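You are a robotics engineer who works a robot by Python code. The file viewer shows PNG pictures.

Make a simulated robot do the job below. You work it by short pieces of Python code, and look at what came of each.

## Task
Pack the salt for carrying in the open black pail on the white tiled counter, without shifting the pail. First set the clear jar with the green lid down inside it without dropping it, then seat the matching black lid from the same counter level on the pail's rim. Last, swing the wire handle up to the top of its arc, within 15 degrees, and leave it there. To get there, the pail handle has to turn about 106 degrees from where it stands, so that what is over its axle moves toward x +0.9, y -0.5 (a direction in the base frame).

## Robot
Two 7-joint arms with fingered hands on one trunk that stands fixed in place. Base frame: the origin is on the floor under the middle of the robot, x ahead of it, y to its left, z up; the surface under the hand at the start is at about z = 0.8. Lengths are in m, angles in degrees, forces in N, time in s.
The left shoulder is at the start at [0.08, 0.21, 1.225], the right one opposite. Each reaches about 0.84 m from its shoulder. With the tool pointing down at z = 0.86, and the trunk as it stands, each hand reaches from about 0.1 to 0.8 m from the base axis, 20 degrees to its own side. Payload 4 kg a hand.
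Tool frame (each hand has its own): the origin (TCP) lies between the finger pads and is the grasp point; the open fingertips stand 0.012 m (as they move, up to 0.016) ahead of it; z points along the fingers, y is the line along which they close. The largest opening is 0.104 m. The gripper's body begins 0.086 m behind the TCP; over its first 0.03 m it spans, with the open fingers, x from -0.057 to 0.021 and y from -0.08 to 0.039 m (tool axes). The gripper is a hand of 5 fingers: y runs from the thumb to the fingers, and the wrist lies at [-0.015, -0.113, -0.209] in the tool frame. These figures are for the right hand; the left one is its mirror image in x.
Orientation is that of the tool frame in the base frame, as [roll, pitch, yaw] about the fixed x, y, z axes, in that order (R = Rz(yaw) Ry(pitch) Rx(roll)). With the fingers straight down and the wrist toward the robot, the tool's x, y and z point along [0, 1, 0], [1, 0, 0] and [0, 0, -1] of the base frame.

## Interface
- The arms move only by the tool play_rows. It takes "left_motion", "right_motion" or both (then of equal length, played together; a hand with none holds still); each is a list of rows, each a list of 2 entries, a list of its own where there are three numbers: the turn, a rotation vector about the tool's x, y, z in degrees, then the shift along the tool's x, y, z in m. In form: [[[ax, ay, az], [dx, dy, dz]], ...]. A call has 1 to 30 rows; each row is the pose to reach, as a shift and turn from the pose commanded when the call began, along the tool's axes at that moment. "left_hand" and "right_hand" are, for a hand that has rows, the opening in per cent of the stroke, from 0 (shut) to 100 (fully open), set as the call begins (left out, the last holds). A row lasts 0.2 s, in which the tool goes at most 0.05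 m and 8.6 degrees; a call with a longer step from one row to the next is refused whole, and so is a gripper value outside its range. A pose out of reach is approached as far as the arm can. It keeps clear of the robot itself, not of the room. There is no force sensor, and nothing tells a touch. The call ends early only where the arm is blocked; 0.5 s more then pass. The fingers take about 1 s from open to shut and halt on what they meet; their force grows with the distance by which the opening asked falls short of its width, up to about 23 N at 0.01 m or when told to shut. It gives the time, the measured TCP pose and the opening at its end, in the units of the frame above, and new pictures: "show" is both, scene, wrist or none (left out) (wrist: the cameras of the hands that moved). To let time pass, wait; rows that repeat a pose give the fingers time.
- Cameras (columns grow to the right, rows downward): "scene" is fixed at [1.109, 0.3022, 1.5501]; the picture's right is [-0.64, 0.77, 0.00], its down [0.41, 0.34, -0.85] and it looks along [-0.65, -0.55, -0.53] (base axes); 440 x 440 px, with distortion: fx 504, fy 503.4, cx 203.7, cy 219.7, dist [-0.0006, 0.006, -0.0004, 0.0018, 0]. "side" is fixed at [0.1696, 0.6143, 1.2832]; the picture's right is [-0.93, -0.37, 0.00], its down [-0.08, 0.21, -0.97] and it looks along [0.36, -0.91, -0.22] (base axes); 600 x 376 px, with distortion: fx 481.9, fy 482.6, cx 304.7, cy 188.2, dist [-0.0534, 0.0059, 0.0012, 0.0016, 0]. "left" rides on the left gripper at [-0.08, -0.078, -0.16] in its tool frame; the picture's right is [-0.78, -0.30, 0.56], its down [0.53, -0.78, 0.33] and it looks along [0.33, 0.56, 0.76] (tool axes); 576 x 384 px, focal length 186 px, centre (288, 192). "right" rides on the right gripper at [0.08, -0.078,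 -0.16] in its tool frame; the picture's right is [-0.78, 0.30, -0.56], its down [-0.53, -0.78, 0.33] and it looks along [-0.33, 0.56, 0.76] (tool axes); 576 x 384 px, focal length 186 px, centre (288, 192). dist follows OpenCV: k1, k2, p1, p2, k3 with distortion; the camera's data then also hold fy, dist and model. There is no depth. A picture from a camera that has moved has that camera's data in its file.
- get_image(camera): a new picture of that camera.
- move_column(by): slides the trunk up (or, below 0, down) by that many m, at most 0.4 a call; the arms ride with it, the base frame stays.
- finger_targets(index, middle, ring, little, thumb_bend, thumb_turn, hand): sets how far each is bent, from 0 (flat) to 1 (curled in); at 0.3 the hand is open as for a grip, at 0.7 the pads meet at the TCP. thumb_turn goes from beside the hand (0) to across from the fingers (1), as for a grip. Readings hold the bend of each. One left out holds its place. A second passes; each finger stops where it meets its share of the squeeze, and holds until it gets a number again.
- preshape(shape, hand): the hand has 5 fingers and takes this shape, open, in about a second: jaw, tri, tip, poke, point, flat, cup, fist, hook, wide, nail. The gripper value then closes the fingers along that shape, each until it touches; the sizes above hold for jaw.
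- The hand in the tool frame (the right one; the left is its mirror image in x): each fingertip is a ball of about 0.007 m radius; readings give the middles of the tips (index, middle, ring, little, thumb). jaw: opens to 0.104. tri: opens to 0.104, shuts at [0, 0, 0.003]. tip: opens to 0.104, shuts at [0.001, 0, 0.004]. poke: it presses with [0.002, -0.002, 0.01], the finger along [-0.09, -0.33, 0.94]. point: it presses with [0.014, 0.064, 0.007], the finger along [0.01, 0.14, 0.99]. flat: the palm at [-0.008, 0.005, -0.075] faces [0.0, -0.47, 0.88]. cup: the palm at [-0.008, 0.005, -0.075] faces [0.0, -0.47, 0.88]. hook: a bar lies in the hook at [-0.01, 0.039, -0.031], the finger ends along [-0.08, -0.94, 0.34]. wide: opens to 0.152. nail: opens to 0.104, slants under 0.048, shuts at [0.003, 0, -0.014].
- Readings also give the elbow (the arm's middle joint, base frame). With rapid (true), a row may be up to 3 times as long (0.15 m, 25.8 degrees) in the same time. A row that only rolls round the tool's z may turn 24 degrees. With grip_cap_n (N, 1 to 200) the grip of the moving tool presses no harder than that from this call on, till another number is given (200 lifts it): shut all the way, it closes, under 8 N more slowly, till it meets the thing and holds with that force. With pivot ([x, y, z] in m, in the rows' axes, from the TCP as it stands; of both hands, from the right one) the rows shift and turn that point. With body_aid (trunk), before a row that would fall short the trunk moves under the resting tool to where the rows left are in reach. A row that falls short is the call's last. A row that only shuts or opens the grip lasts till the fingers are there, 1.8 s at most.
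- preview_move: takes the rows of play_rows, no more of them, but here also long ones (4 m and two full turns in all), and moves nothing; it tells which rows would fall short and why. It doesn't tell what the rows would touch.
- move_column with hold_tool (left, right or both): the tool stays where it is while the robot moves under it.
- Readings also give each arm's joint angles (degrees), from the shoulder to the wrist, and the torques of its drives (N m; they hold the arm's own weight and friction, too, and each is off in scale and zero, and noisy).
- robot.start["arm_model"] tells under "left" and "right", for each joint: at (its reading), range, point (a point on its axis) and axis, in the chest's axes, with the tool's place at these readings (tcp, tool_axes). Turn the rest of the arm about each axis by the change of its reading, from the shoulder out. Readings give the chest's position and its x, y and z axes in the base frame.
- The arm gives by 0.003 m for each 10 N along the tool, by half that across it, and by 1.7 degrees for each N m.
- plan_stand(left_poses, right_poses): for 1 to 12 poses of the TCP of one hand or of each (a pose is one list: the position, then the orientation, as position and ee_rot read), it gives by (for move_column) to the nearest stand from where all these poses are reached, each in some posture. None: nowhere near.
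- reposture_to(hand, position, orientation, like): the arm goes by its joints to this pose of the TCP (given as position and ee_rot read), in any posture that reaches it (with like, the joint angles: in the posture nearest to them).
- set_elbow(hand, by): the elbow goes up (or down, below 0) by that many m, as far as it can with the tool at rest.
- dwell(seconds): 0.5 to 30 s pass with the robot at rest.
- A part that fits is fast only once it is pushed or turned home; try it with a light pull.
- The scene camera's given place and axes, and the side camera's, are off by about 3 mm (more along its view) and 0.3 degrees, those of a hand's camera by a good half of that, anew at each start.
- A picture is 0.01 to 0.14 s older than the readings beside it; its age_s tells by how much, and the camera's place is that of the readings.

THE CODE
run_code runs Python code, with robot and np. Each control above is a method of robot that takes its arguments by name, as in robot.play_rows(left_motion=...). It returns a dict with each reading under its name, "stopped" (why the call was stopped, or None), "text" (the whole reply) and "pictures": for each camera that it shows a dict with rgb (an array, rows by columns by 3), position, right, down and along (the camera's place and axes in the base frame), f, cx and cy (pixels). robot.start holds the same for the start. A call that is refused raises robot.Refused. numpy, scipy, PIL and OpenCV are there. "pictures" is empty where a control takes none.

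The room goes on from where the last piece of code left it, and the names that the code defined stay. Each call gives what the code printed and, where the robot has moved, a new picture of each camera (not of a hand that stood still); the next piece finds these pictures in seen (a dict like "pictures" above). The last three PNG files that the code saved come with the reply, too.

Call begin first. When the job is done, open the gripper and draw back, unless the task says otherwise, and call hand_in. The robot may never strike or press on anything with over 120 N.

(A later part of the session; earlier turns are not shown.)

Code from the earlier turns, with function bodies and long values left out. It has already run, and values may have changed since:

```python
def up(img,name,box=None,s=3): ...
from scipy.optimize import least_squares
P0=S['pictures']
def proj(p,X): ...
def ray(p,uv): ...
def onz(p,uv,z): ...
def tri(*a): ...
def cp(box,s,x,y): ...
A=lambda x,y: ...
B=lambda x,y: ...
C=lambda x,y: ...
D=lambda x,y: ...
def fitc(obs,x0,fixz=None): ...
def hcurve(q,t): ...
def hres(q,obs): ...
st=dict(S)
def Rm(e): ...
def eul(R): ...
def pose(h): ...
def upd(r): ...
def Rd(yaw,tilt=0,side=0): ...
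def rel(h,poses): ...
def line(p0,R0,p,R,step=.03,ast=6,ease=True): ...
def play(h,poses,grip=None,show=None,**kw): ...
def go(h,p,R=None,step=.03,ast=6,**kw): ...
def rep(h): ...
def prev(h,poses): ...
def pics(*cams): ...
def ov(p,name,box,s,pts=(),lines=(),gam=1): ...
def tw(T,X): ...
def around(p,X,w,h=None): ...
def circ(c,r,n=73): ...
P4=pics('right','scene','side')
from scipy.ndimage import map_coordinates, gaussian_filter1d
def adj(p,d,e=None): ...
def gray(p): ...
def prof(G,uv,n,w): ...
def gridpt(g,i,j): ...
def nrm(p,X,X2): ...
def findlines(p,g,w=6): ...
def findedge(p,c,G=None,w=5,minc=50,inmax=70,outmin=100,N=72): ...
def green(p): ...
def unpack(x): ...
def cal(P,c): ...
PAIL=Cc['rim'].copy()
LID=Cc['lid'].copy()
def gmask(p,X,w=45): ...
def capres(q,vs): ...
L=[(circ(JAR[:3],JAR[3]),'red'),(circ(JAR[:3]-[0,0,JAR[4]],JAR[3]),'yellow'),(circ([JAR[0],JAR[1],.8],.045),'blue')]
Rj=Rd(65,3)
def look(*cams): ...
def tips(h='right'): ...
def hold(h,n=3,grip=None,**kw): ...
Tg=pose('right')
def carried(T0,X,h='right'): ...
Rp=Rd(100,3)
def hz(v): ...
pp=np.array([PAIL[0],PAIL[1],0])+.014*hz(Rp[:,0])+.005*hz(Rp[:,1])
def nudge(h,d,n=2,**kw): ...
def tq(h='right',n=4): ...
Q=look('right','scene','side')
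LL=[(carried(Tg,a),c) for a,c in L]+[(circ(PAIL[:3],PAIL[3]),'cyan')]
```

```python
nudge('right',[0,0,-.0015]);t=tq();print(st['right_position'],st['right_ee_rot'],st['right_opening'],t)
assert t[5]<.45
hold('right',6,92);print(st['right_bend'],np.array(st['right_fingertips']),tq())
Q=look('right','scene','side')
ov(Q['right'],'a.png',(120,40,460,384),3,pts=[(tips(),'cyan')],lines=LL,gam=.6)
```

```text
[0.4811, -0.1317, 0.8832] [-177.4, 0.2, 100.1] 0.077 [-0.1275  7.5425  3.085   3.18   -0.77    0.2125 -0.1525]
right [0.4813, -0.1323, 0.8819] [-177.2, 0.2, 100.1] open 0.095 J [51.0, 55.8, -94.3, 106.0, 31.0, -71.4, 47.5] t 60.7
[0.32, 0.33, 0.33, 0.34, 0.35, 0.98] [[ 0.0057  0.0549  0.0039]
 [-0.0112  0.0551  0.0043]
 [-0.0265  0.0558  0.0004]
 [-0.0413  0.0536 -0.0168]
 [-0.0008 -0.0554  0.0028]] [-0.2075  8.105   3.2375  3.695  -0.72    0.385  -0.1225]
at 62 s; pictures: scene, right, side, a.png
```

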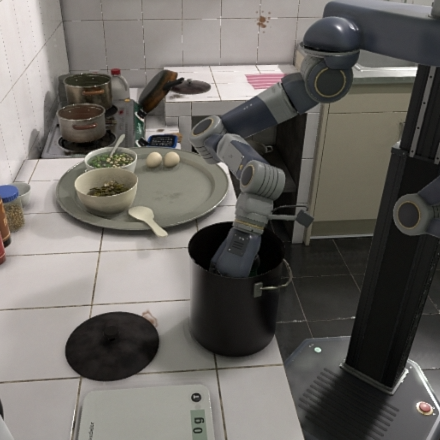

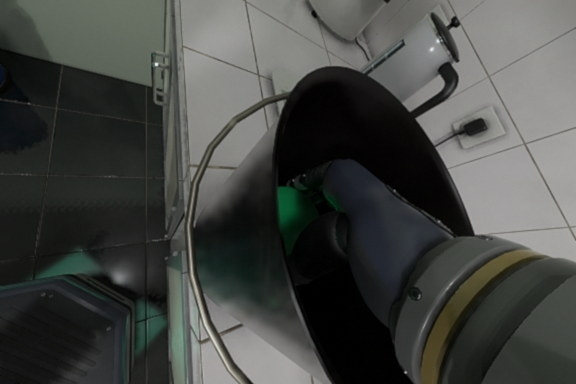

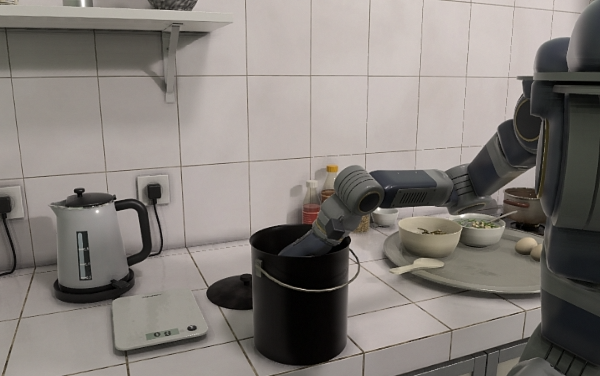

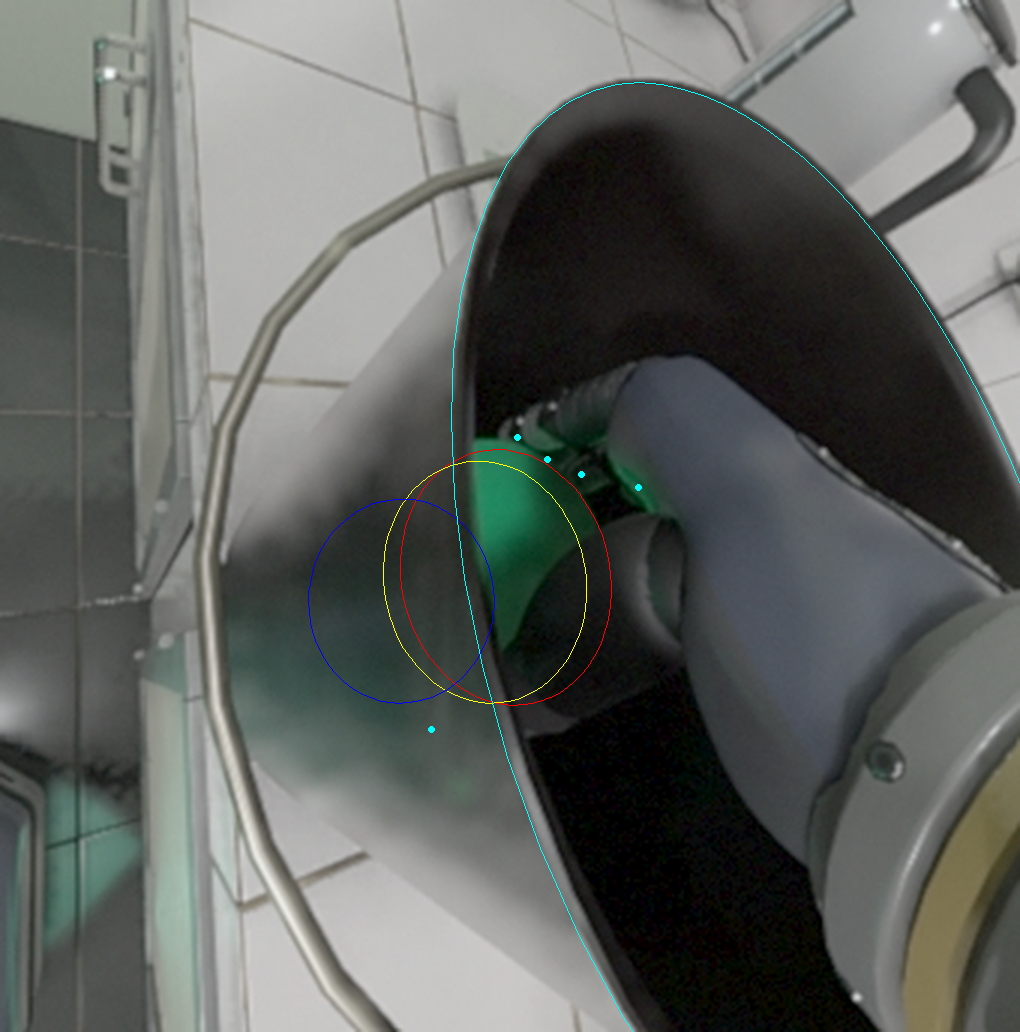

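```python
go('right',pose('right')[0]+[0,0,.035],step=.007)
hold('right',4,60)
go('right',[pp[0]-.002,pp[1],1.07],Rp,step=.015)
go('right',[.56,-.21,1.10],Rd(90),step=.02)
Q=look('right','scene','side')
LR=[(circ(PAIL[:3],PAIL[3]),'cyan')]
ov(Q['right'],'a.png',(0,140,300,384),4,lines=LR,gam=.6)
ov(Q['side'],'b.png',(190,200,400,376),6,lines=LR,gam=.7)
```

```text
right [0.4805, -0.1309, 0.9155] [-177.2, 0.2, 100.1] open 0.095 J [49.3, 58.8, -89.4, 108.7, 35.2, -76.3, 47.2] t 63.8
right [0.4809, -0.1307, 0.9159] [-177.2, 0.2, 100.1] open 0.0615 J [49.2, 58.9, -89.3, 108.6, 35.3, -76.3, 47.2] t 65.2
right [0.4826, -0.1321, 1.0707] [-177.1, -0.3, 100.0] open 0.0615 J [41.5, 77.7, -66.1, 110.0, 58.5, -94.4, 47.5] t 68.1
right [0.5603, -0.2104, 1.0998] [-179.7, 0.3, 89.7] open 0.0615 J [44.5, 80.9, -62.8, 95.3, 56.2, -90.7, 40.1] t 70.2
at 70 s; pictures: scene, right, side, a.png, b.png
```

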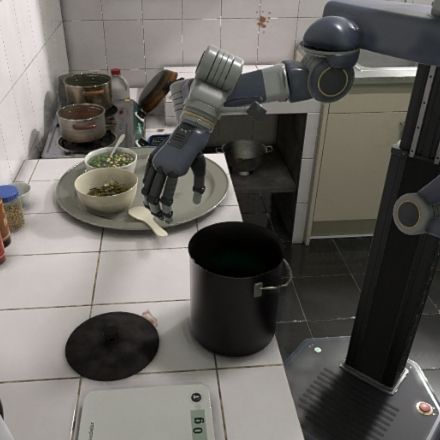

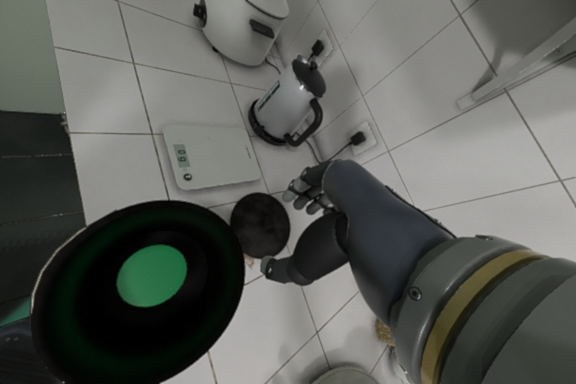

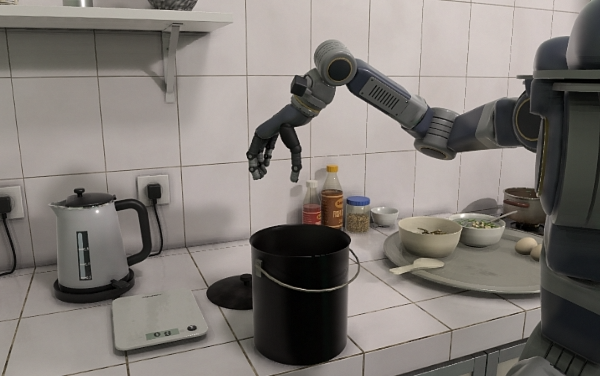

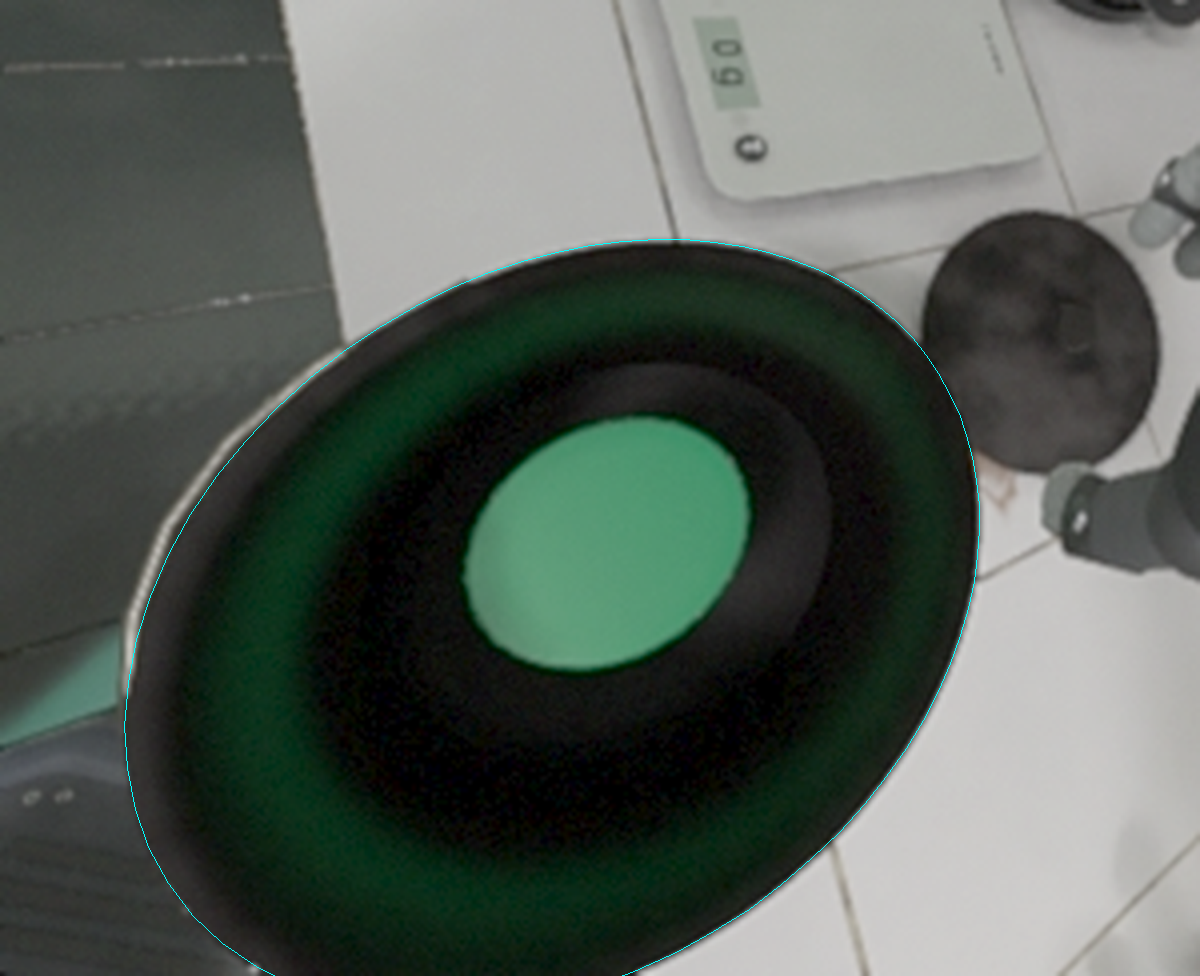

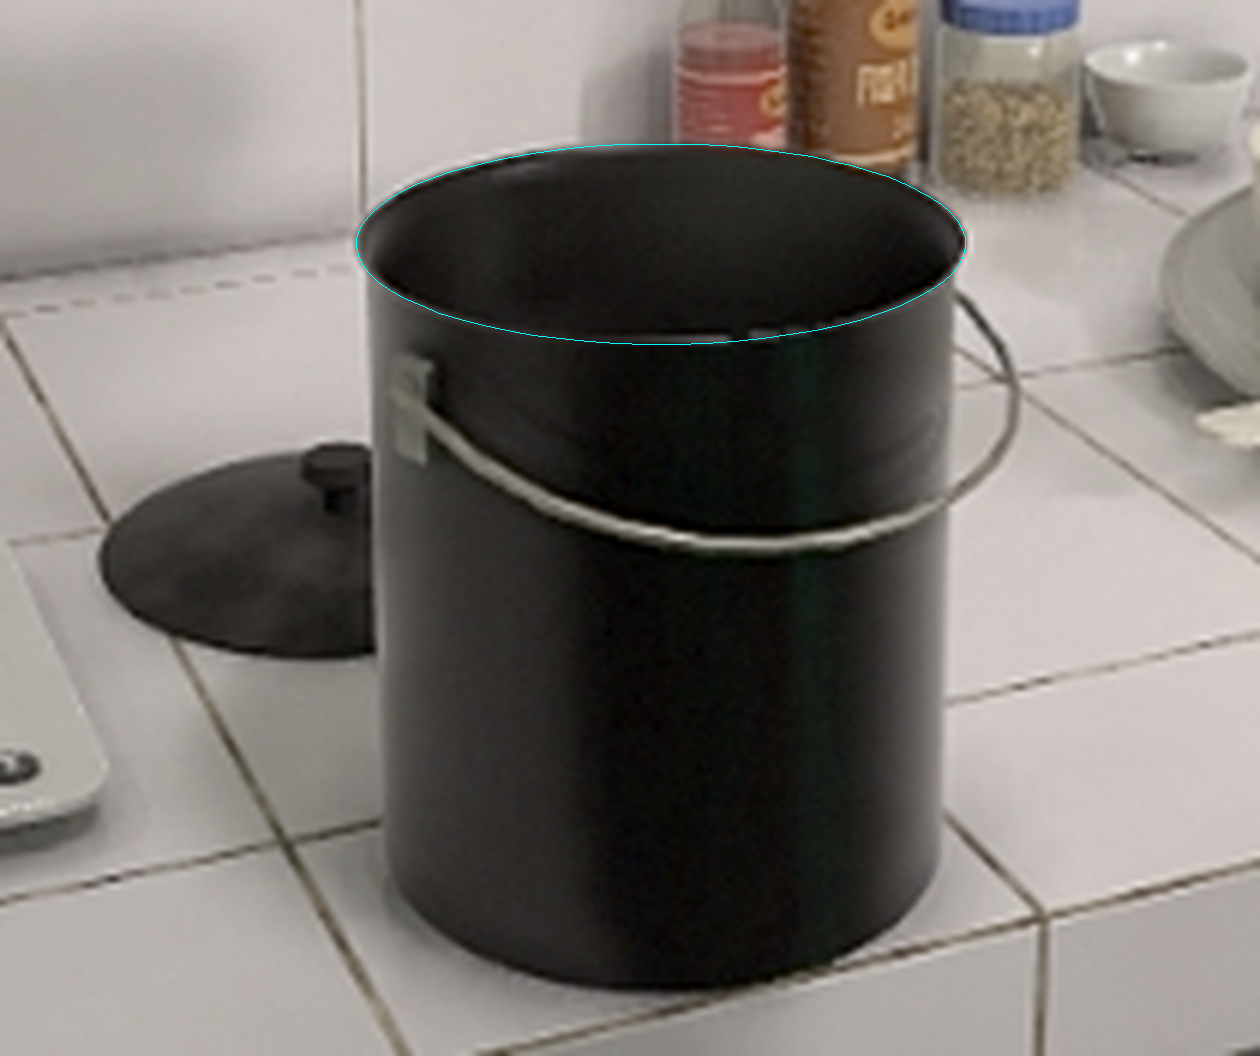

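```python
E4=lambda x,y:cp((120,140),5,x,y)
print(tri((cal(P0,'scene'),A(444,603)),(cal(P0,'side'),B(330,629)),(cal(P0,'left'),D(444,276)),(cal(P4,'right'),E4(466,455))))
kn=np.array([LID[0],LID[1],.841])
LK=[(circ(kn,.015),'red'),(circ(kn-[0,0,.008],.015),'yellow'),(circ(kn-[0,0,.02],.006),'cyan'),(circ(LID[:3],LID[3]),'cyan')]
ov(Q['side'],'a.png',(200,262,262,315),16,lines=LK,gam=.5)
ov(Q['scene'],'b.png',(85,315,140,360),16,lines=LK,gam=.5)
ov(cal(P4,'right'),'c.png',(185,205,240,255),16,lines=LK,gam=.5)
```

```text
(array([ 0.6773, -0.2959,  0.8389]), [0.001, 0.0007, 0.0008, 0.0011])
at 70 s; pictures: a.png, b.png, c.png
```

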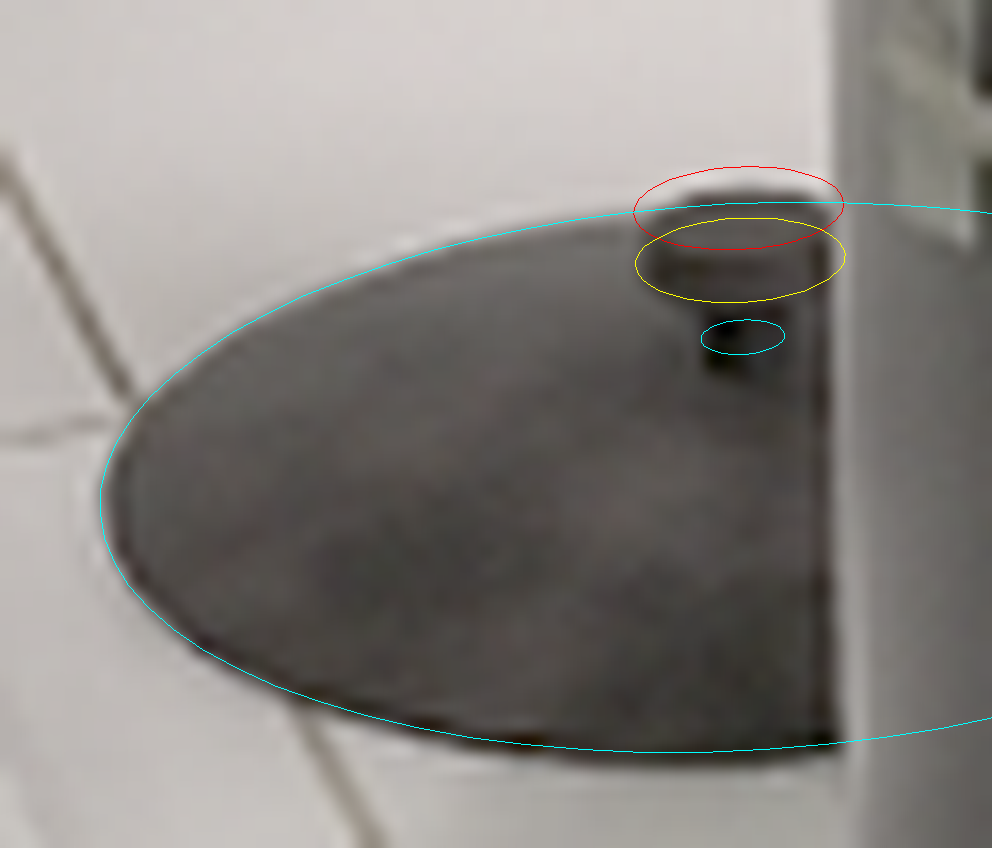

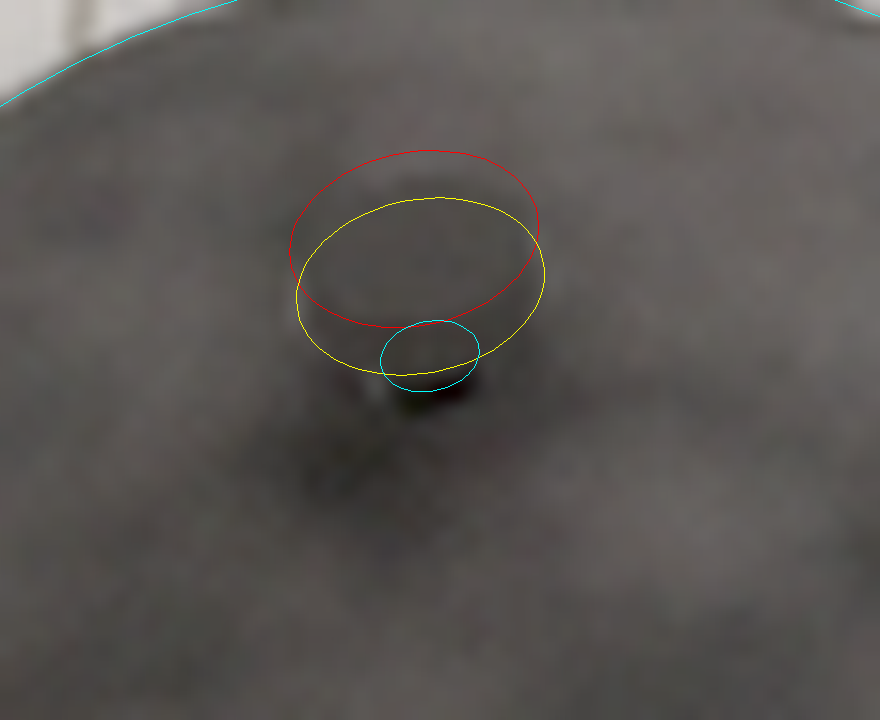

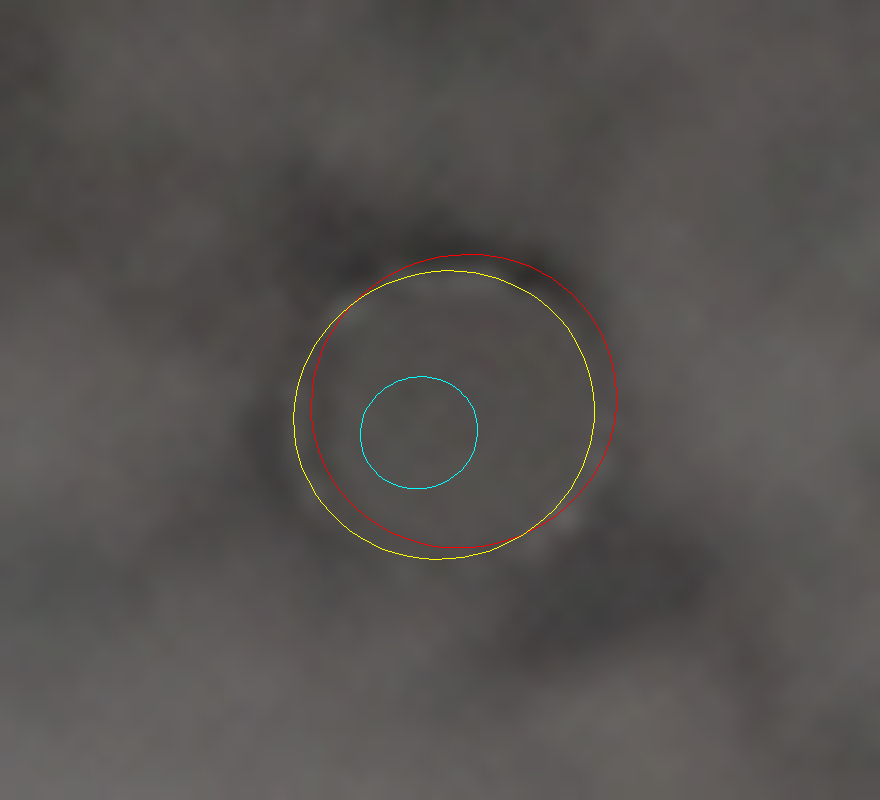

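```python
upd(robot.preshape(shape='tri',hand='right'))
Rl=Rd(72,0)
pl=np.array([.6776,-.2965,0])+.002*Rl[:,0]
go('right',[pl[0],pl[1],1.02],Rl,step=.025,grip=55)
go('right',[pl[0],pl[1],.865],Rl,step=.02)
print(np.array(st['right_fingertips']),st['right_bend'],st['right_elbow'])
kn=np.array([.6776,-.2965,.838])
LK=[(circ(kn,.015),'red'),(circ(kn-[0,0,.007],.015),'yellow'),(circ(LID[:3],LID[3]),'cyan')]
Q=look('right','scene','side')
ov(Q['right'],'a.png',(180,140,380,320),5,pts=[(tips(),'cyan')],lines=LK,gam=.5)
ov(Q['scene'],'b.png',(55,280,175,390),8,pts=[(tips(),'cyan')],lines=LK,gam=.5)
ov(Q['side'],'c.png',(195,220,295,320),10,pts=[(tips(),'cyan')],lines=LK,gam=.5)
```

```text
right [0.6778, -0.2934, 1.0207] [179.9, 0.1, 72.3] open 0.0569 J [37.0, 77.4, -68.0, 64.4, 44.7, -74.8, 40.3] t 73.4
right [0.6779, -0.2967, 0.8657] [179.9, 0.1, 71.8] open 0.0569 J [36.0, 63.0, -75.0, 56.3, 34.7, -57.6, 43.8] t 76.0
[[ 0.0091  0.0366  0.0038]
 [-0.009   0.0365  0.0036]
 [-0.0245 -0.0077 -0.0548]
 [-0.0359 -0.0082 -0.0619]
 [ 0.0004 -0.036   0.0029]] [0.48, 0.48, 0.95, 0.96, 0.49, 1.0] [0.2848, -0.3803, 1.0852]
at 76 s; pictures: scene, right, side, a.png, b.png, c.png
```

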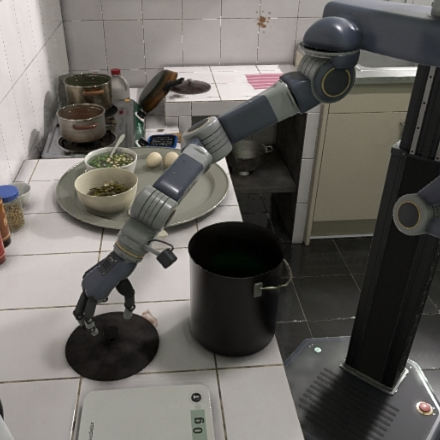

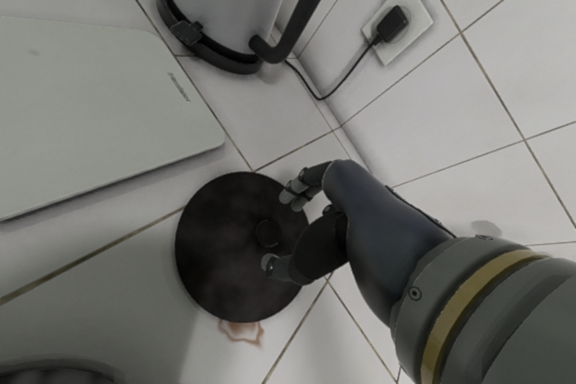

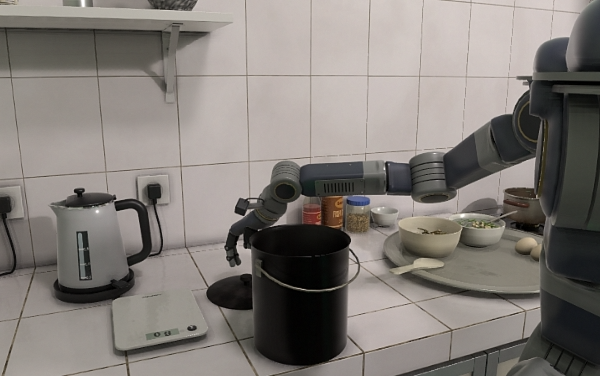

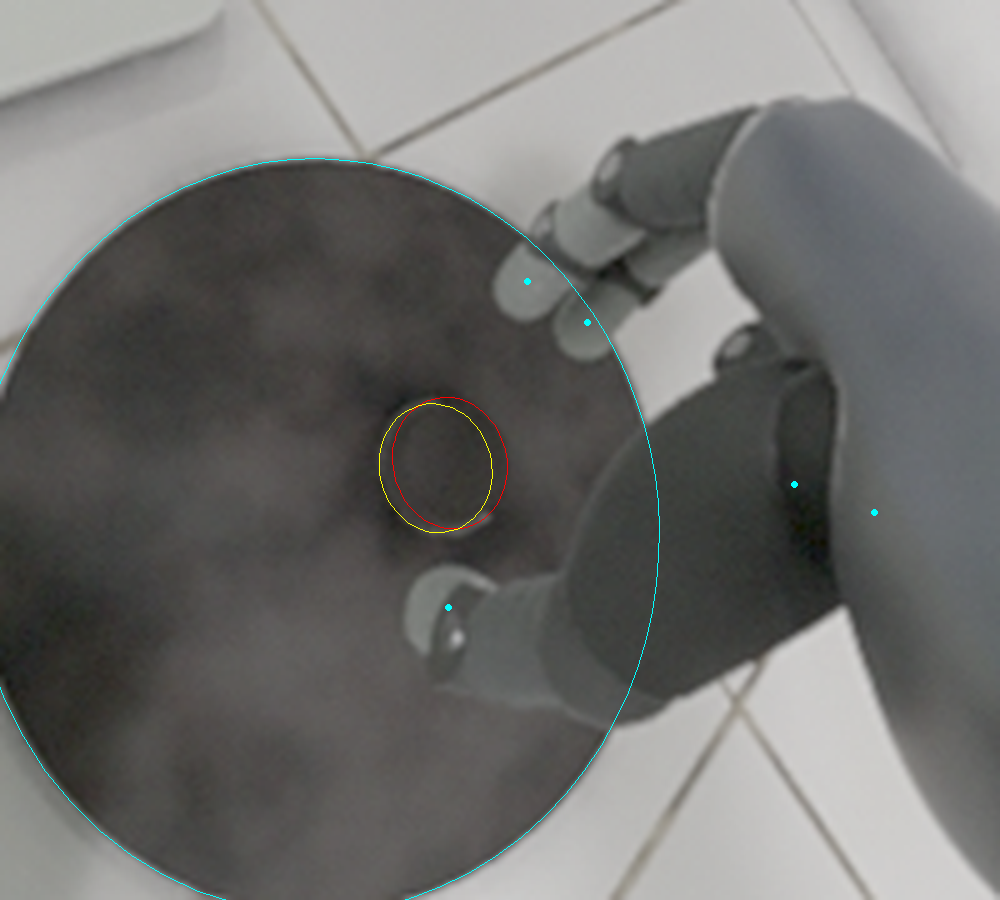

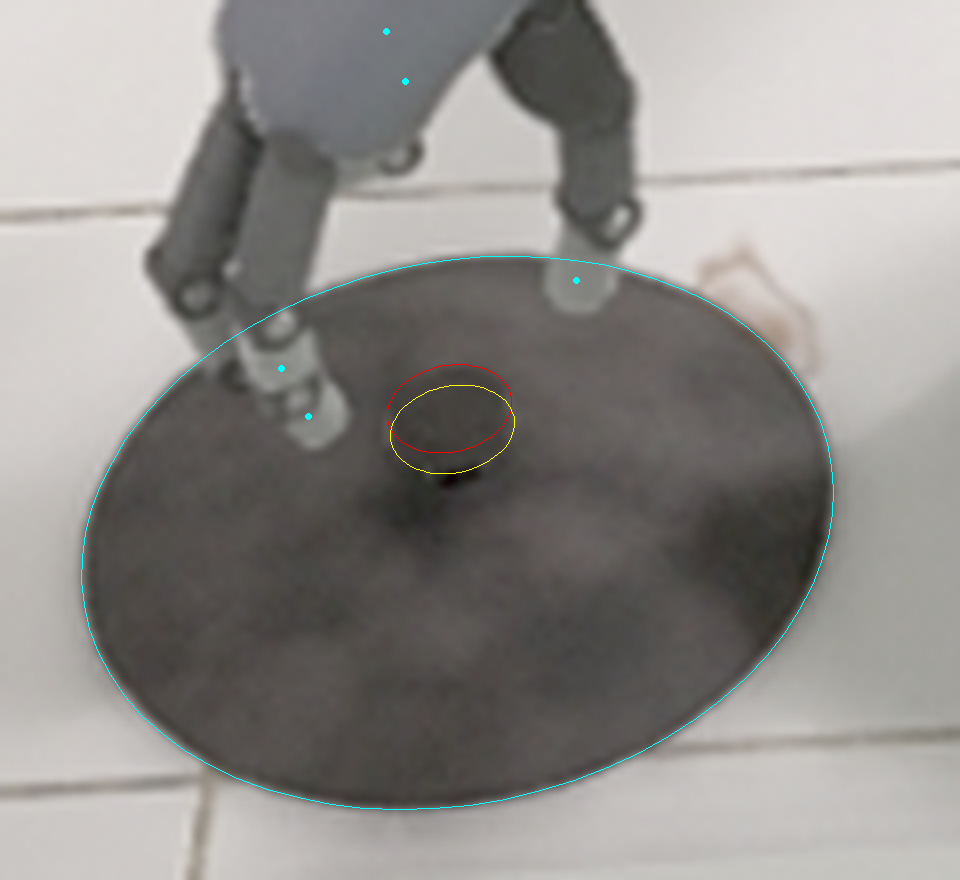

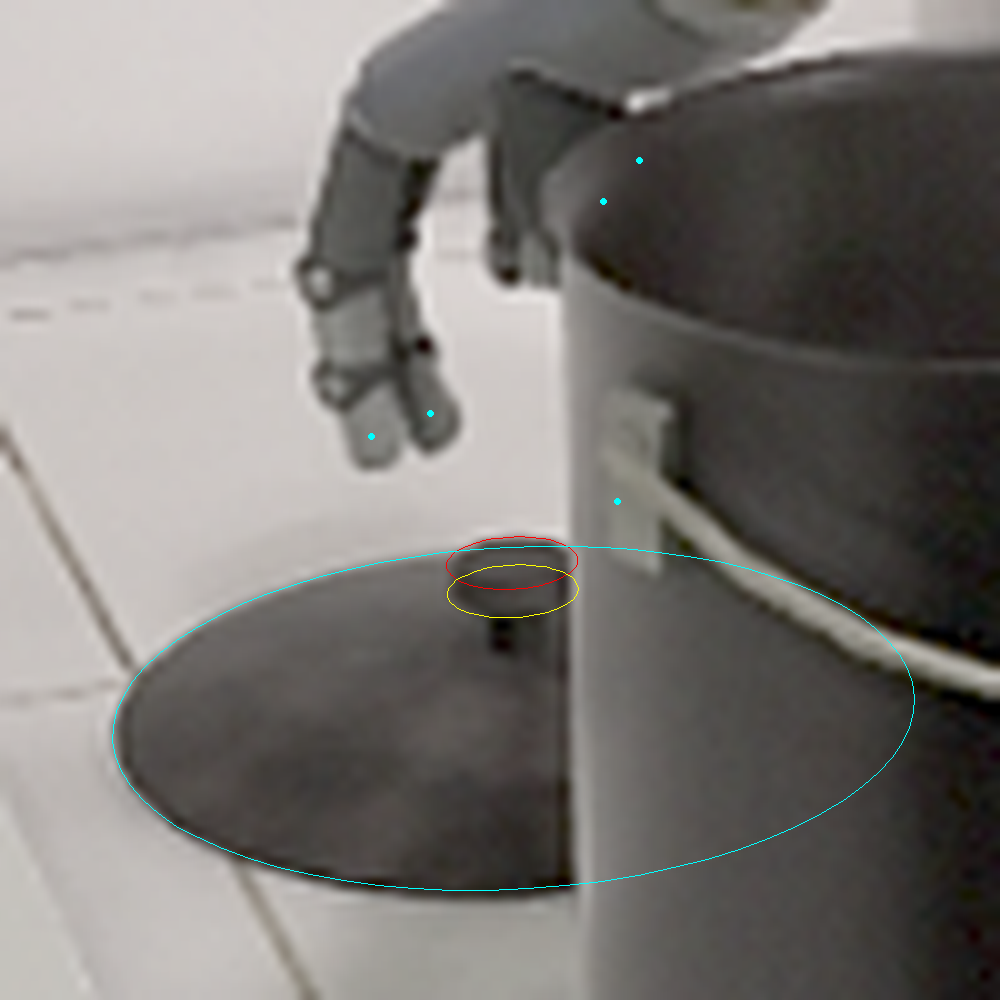

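```python
go('right',[.6776,-.2965,.8365],Rl,step=.008)
tl0=tq()
hold('right',7,0,grip_cap_n=14)
print(np.array(st['right_fingertips']),tips(),tl0,tq())
Tl=pose('right')
Q=look('right','scene','side')
ov(Q['right'],'a.png',(180,140,380,320),5,pts=[(tips(),'cyan')],lines=LK,gam=.5)
ov(Q['scene'],'b.png',(55,280,175,390),8,pts=[(tips(),'cyan')],lines=LK,gam=.5)
ov(Q['side'],'c.png',(195,220,295,320),10,pts=[(tips(),'cyan')],lines=LK,gam=.5)
```

```text
right [0.6784, -0.2941, 0.8375] [179.9, 0.1, 71.9] open 0.0569 J [34.9, 61.3, -76.7, 53.2, 33.8, -53.7, 44.8] t 77.5
right [0.6779, -0.2944, 0.838] [179.9, 0.1, 71.8] open 0.0221 J [35.1, 61.2, -76.7, 53.4, 33.8, -53.8, 44.9] t 82.0
[[ 0.0086  0.0145  0.0035]
 [-0.0082  0.0183  0.0034]
 [-0.0248 -0.0054 -0.0659]
 [-0.038  -0.0049 -0.0704]
 [ 0.0006 -0.0221  0.0036]] [[ 0.6944 -0.2908  0.8345]
 [ 0.6927 -0.3079  0.8346]
 [ 0.665  -0.3161  0.9039]
 [ 0.6613 -0.3288  0.9085]
 [ 0.6571 -0.2869  0.8344]] [-0.4075 14.0725  2.44    3.71   -0.6025  0.4025 -0.14  ] [-0.92   12.9875  2.2375  3.0975 -0.39    0.395  -0.1275]
at 84 s; pictures: scene, right, side, a.png, b.png, c.png
```

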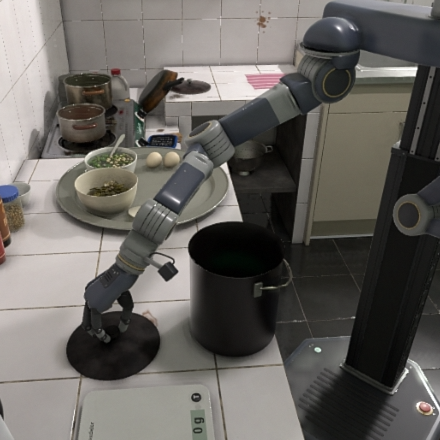

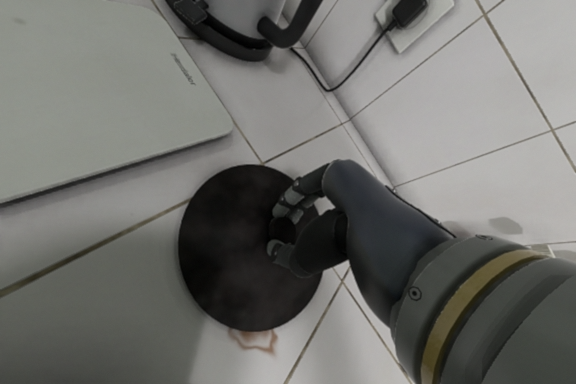

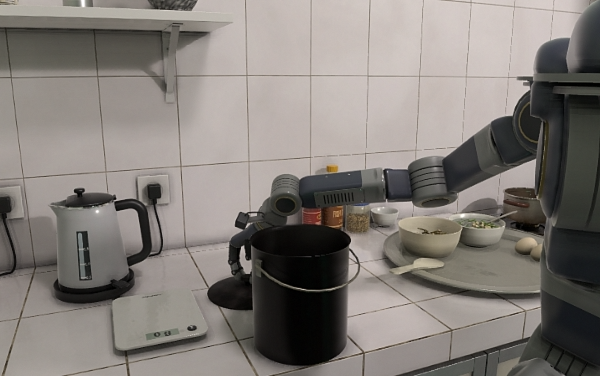

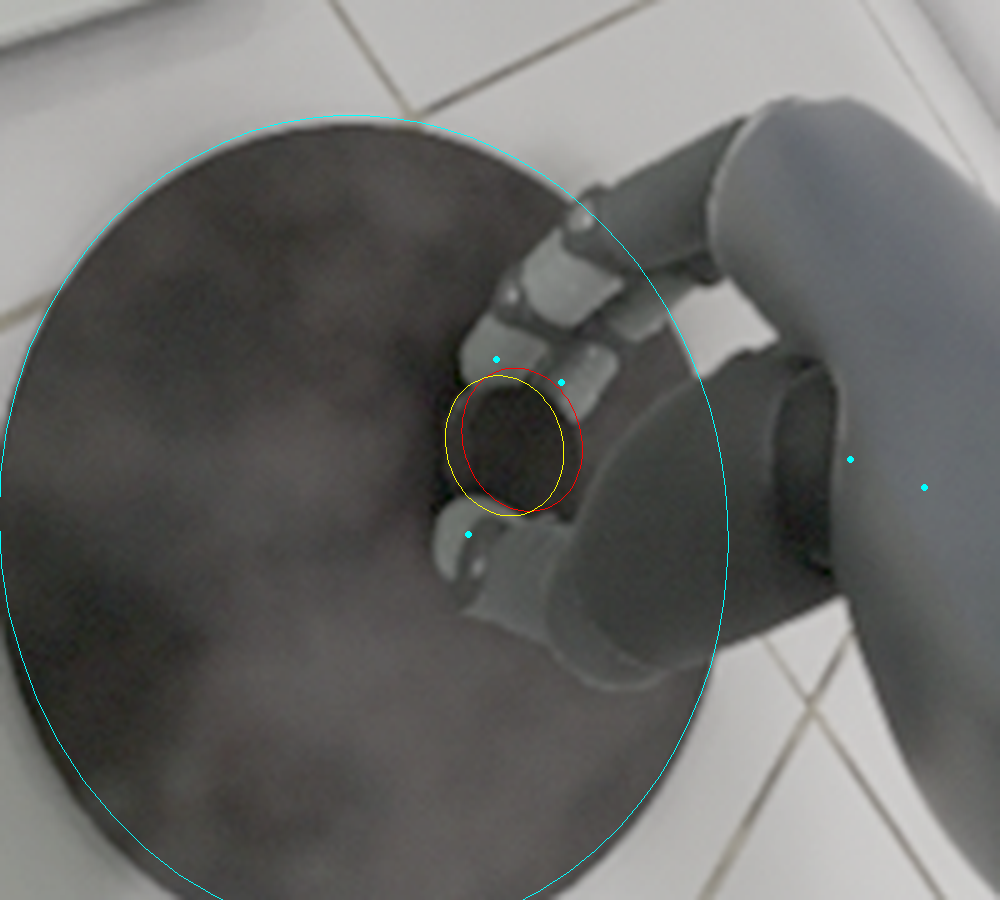

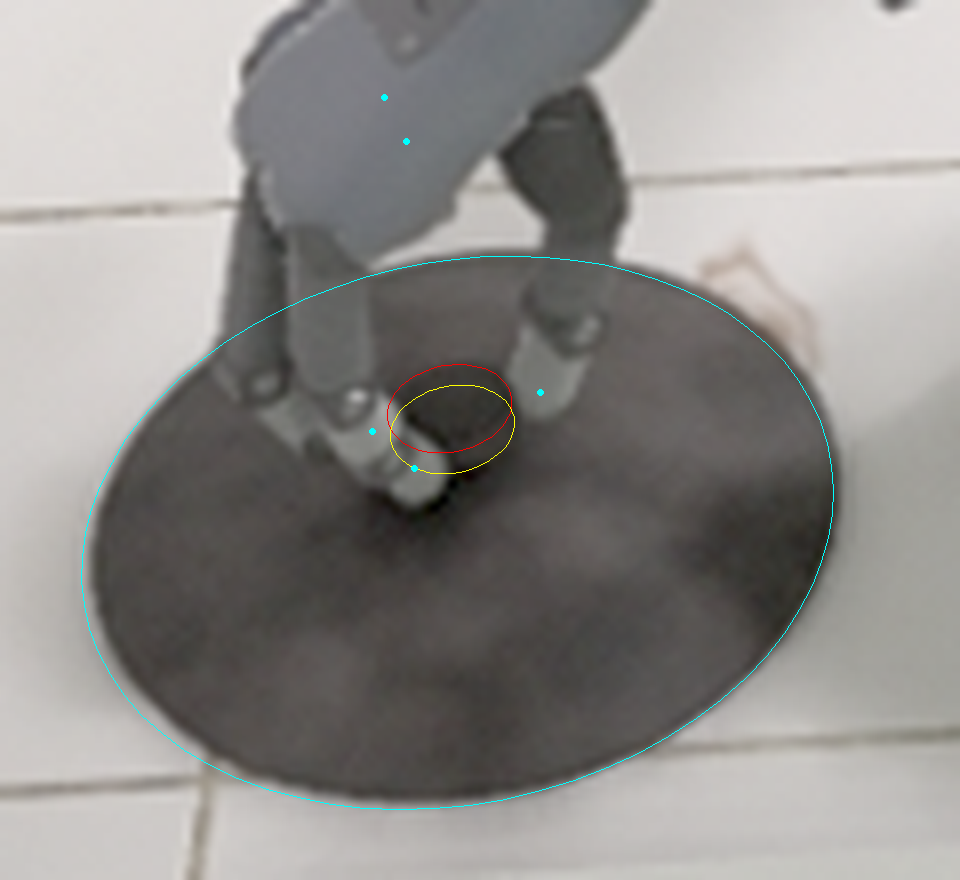

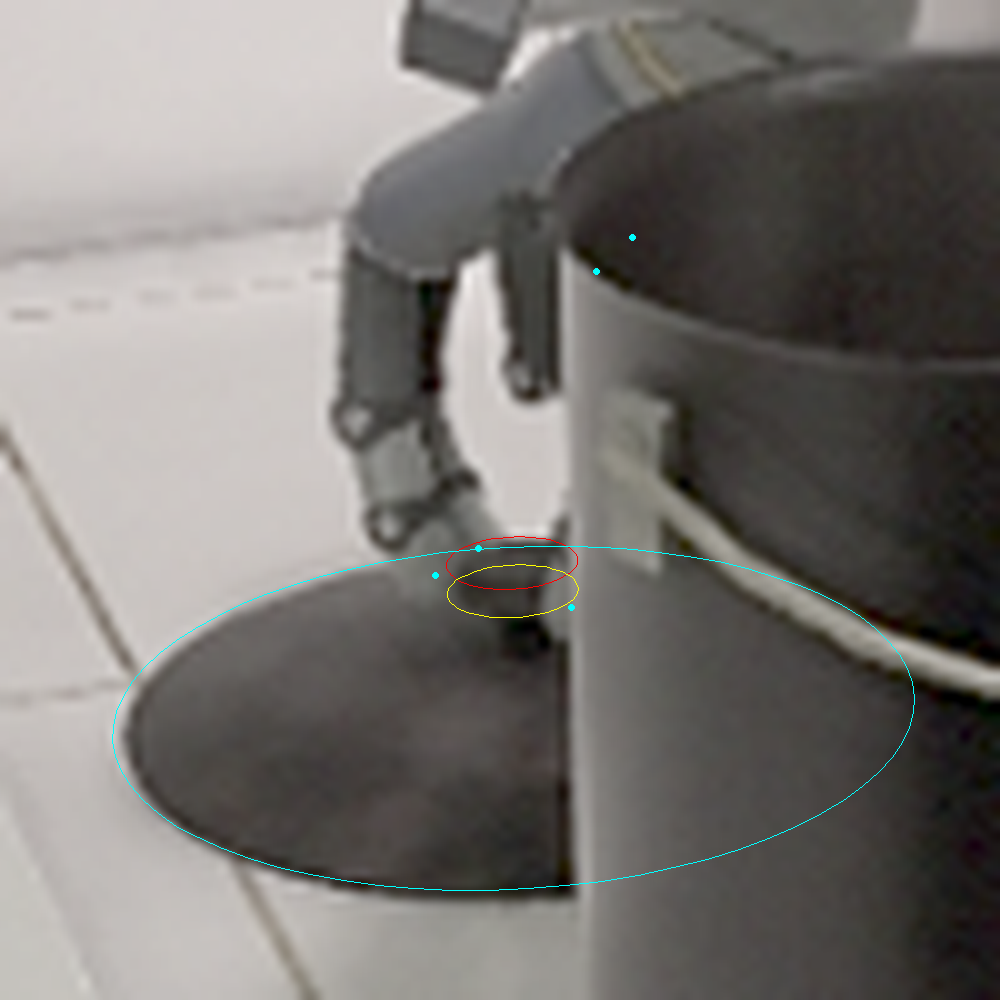

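```python
def lidpts(c,t):
    n=np.array([c[3],c[4],1.]);n/=np.linalg.norm(n);a=np.cross([0,1,0],n);a/=np.linalg.norm(a);b=np.cross(n,a)
    t=np.atleast_1d(t);return c[:3]+LID[3]*(np.cos(t)[:,None]*a+np.sin(t)[:,None]*b)
def lidedges(p,c,w):
    G=gray(p);out=[]
    for t in np.linspace(0,2*np.pi,90,endpoint=False):
        X,X2=lidpts(c,[t,t+.01]);uv,n=nrm(p,X,X2)
        if n@(proj(p,c[:3]+(X-c[:3])*1.02)[0]-uv)<0:n=-n
        s,v=prof(G,uv,n,w+3)
        if v is None: continue
        d=gaussian_filter1d(v,2,order=1);k=np.argmax(d)
        lo,hi=v[max(k-10,0)],v[min(k+10,len(v)-1)]
        if abs(s[k])>w or hi-lo<40 or lo>50 or hi<70: continue
        ww=np.clip(d[k-6:k+7],0,None);out.append((t,uv+n*(ww@s[k-6:k+7])/ww.sum(),n))
    return out
def fitlid(Q,c0,ws=(8,4,2)):
    c=np.r_[c0,0,0][:5].astype(float)
    for w in ws:
        ob={k:lidedges(p,c,w) for k,p in Q.items()}
        def r(c): return np.concatenate([((proj(Q[k],lidpts(c,[a[0] for a in e]))-np.array([a[1] for a in e]))*np.array([a[2] for a in e])).sum(1) for k,e in ob.items() if e])
        s=least_squares(r,c,loss='cauchy',f_scale=.5,x_scale=[.001]*3+[.01]*2);c=s.x
    print('lid',c[:3],'tilt',np.degrees(c[3:]),{k:len(e) for k,e in ob.items()},'med',np.median(abs(s.fun)).round(2));return c
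tt=np.linspace(0,2*np.pi,73)
c0=fitlid(Q,LID[:3])
go('right',Tl[0]+[0,0,.025],step=.006)
print(np.array(st['right_fingertips']),tq())
Q=look('right','scene','side')
c1=fitlid(Q,c0[:3]+[0,0,.025])
LK=[(lidpts(c1,tt),'cyan')]
ov(Q['right'],'a.png',(160,140,380,350),5,pts=[(tips(),'cyan')],lines=LK,gam=.5)
ov(Q['scene'],'b.png',(55,280,175,390),8,pts=[(tips(),'cyan')],lines=LK,gam=.5)
ov(Q['side'],'c.png',(195,220,295,320),10,pts=[(tips(),'cyan')],lines=LK,gam=.5)
```

```text
lid [ 0.675  -0.2961  0.803 ] tilt [0.1579 0.8199] {'right': 59, 'scene': 79, 'side': 45} med 0.21
right [0.6785, -0.2944, 0.8616] [179.9, 0.1, 71.8] open 0.0214 J [35.9, 62.8, -75.5, 56.3, 34.6, -57.2, 44.3] t 85.4
[[ 0.0086  0.0145  0.0035]
 [-0.009   0.0177  0.0042]
 [-0.0242 -0.0049 -0.0654]
 [-0.038  -0.0049 -0.0704]
 [ 0.0018 -0.0208  0.0022]] [-0.5175 14.715   3.155   3.9725 -0.7025  0.57   -0.14  ]
lid [ 0.675  -0.2964  0.8266] tilt [ 2.0517 -1.2415] {'right': 60, 'scene': 47, 'side': 25} med 0.16
at 87 s; pictures: scene, right, side, a.png, b.png, c.png
```

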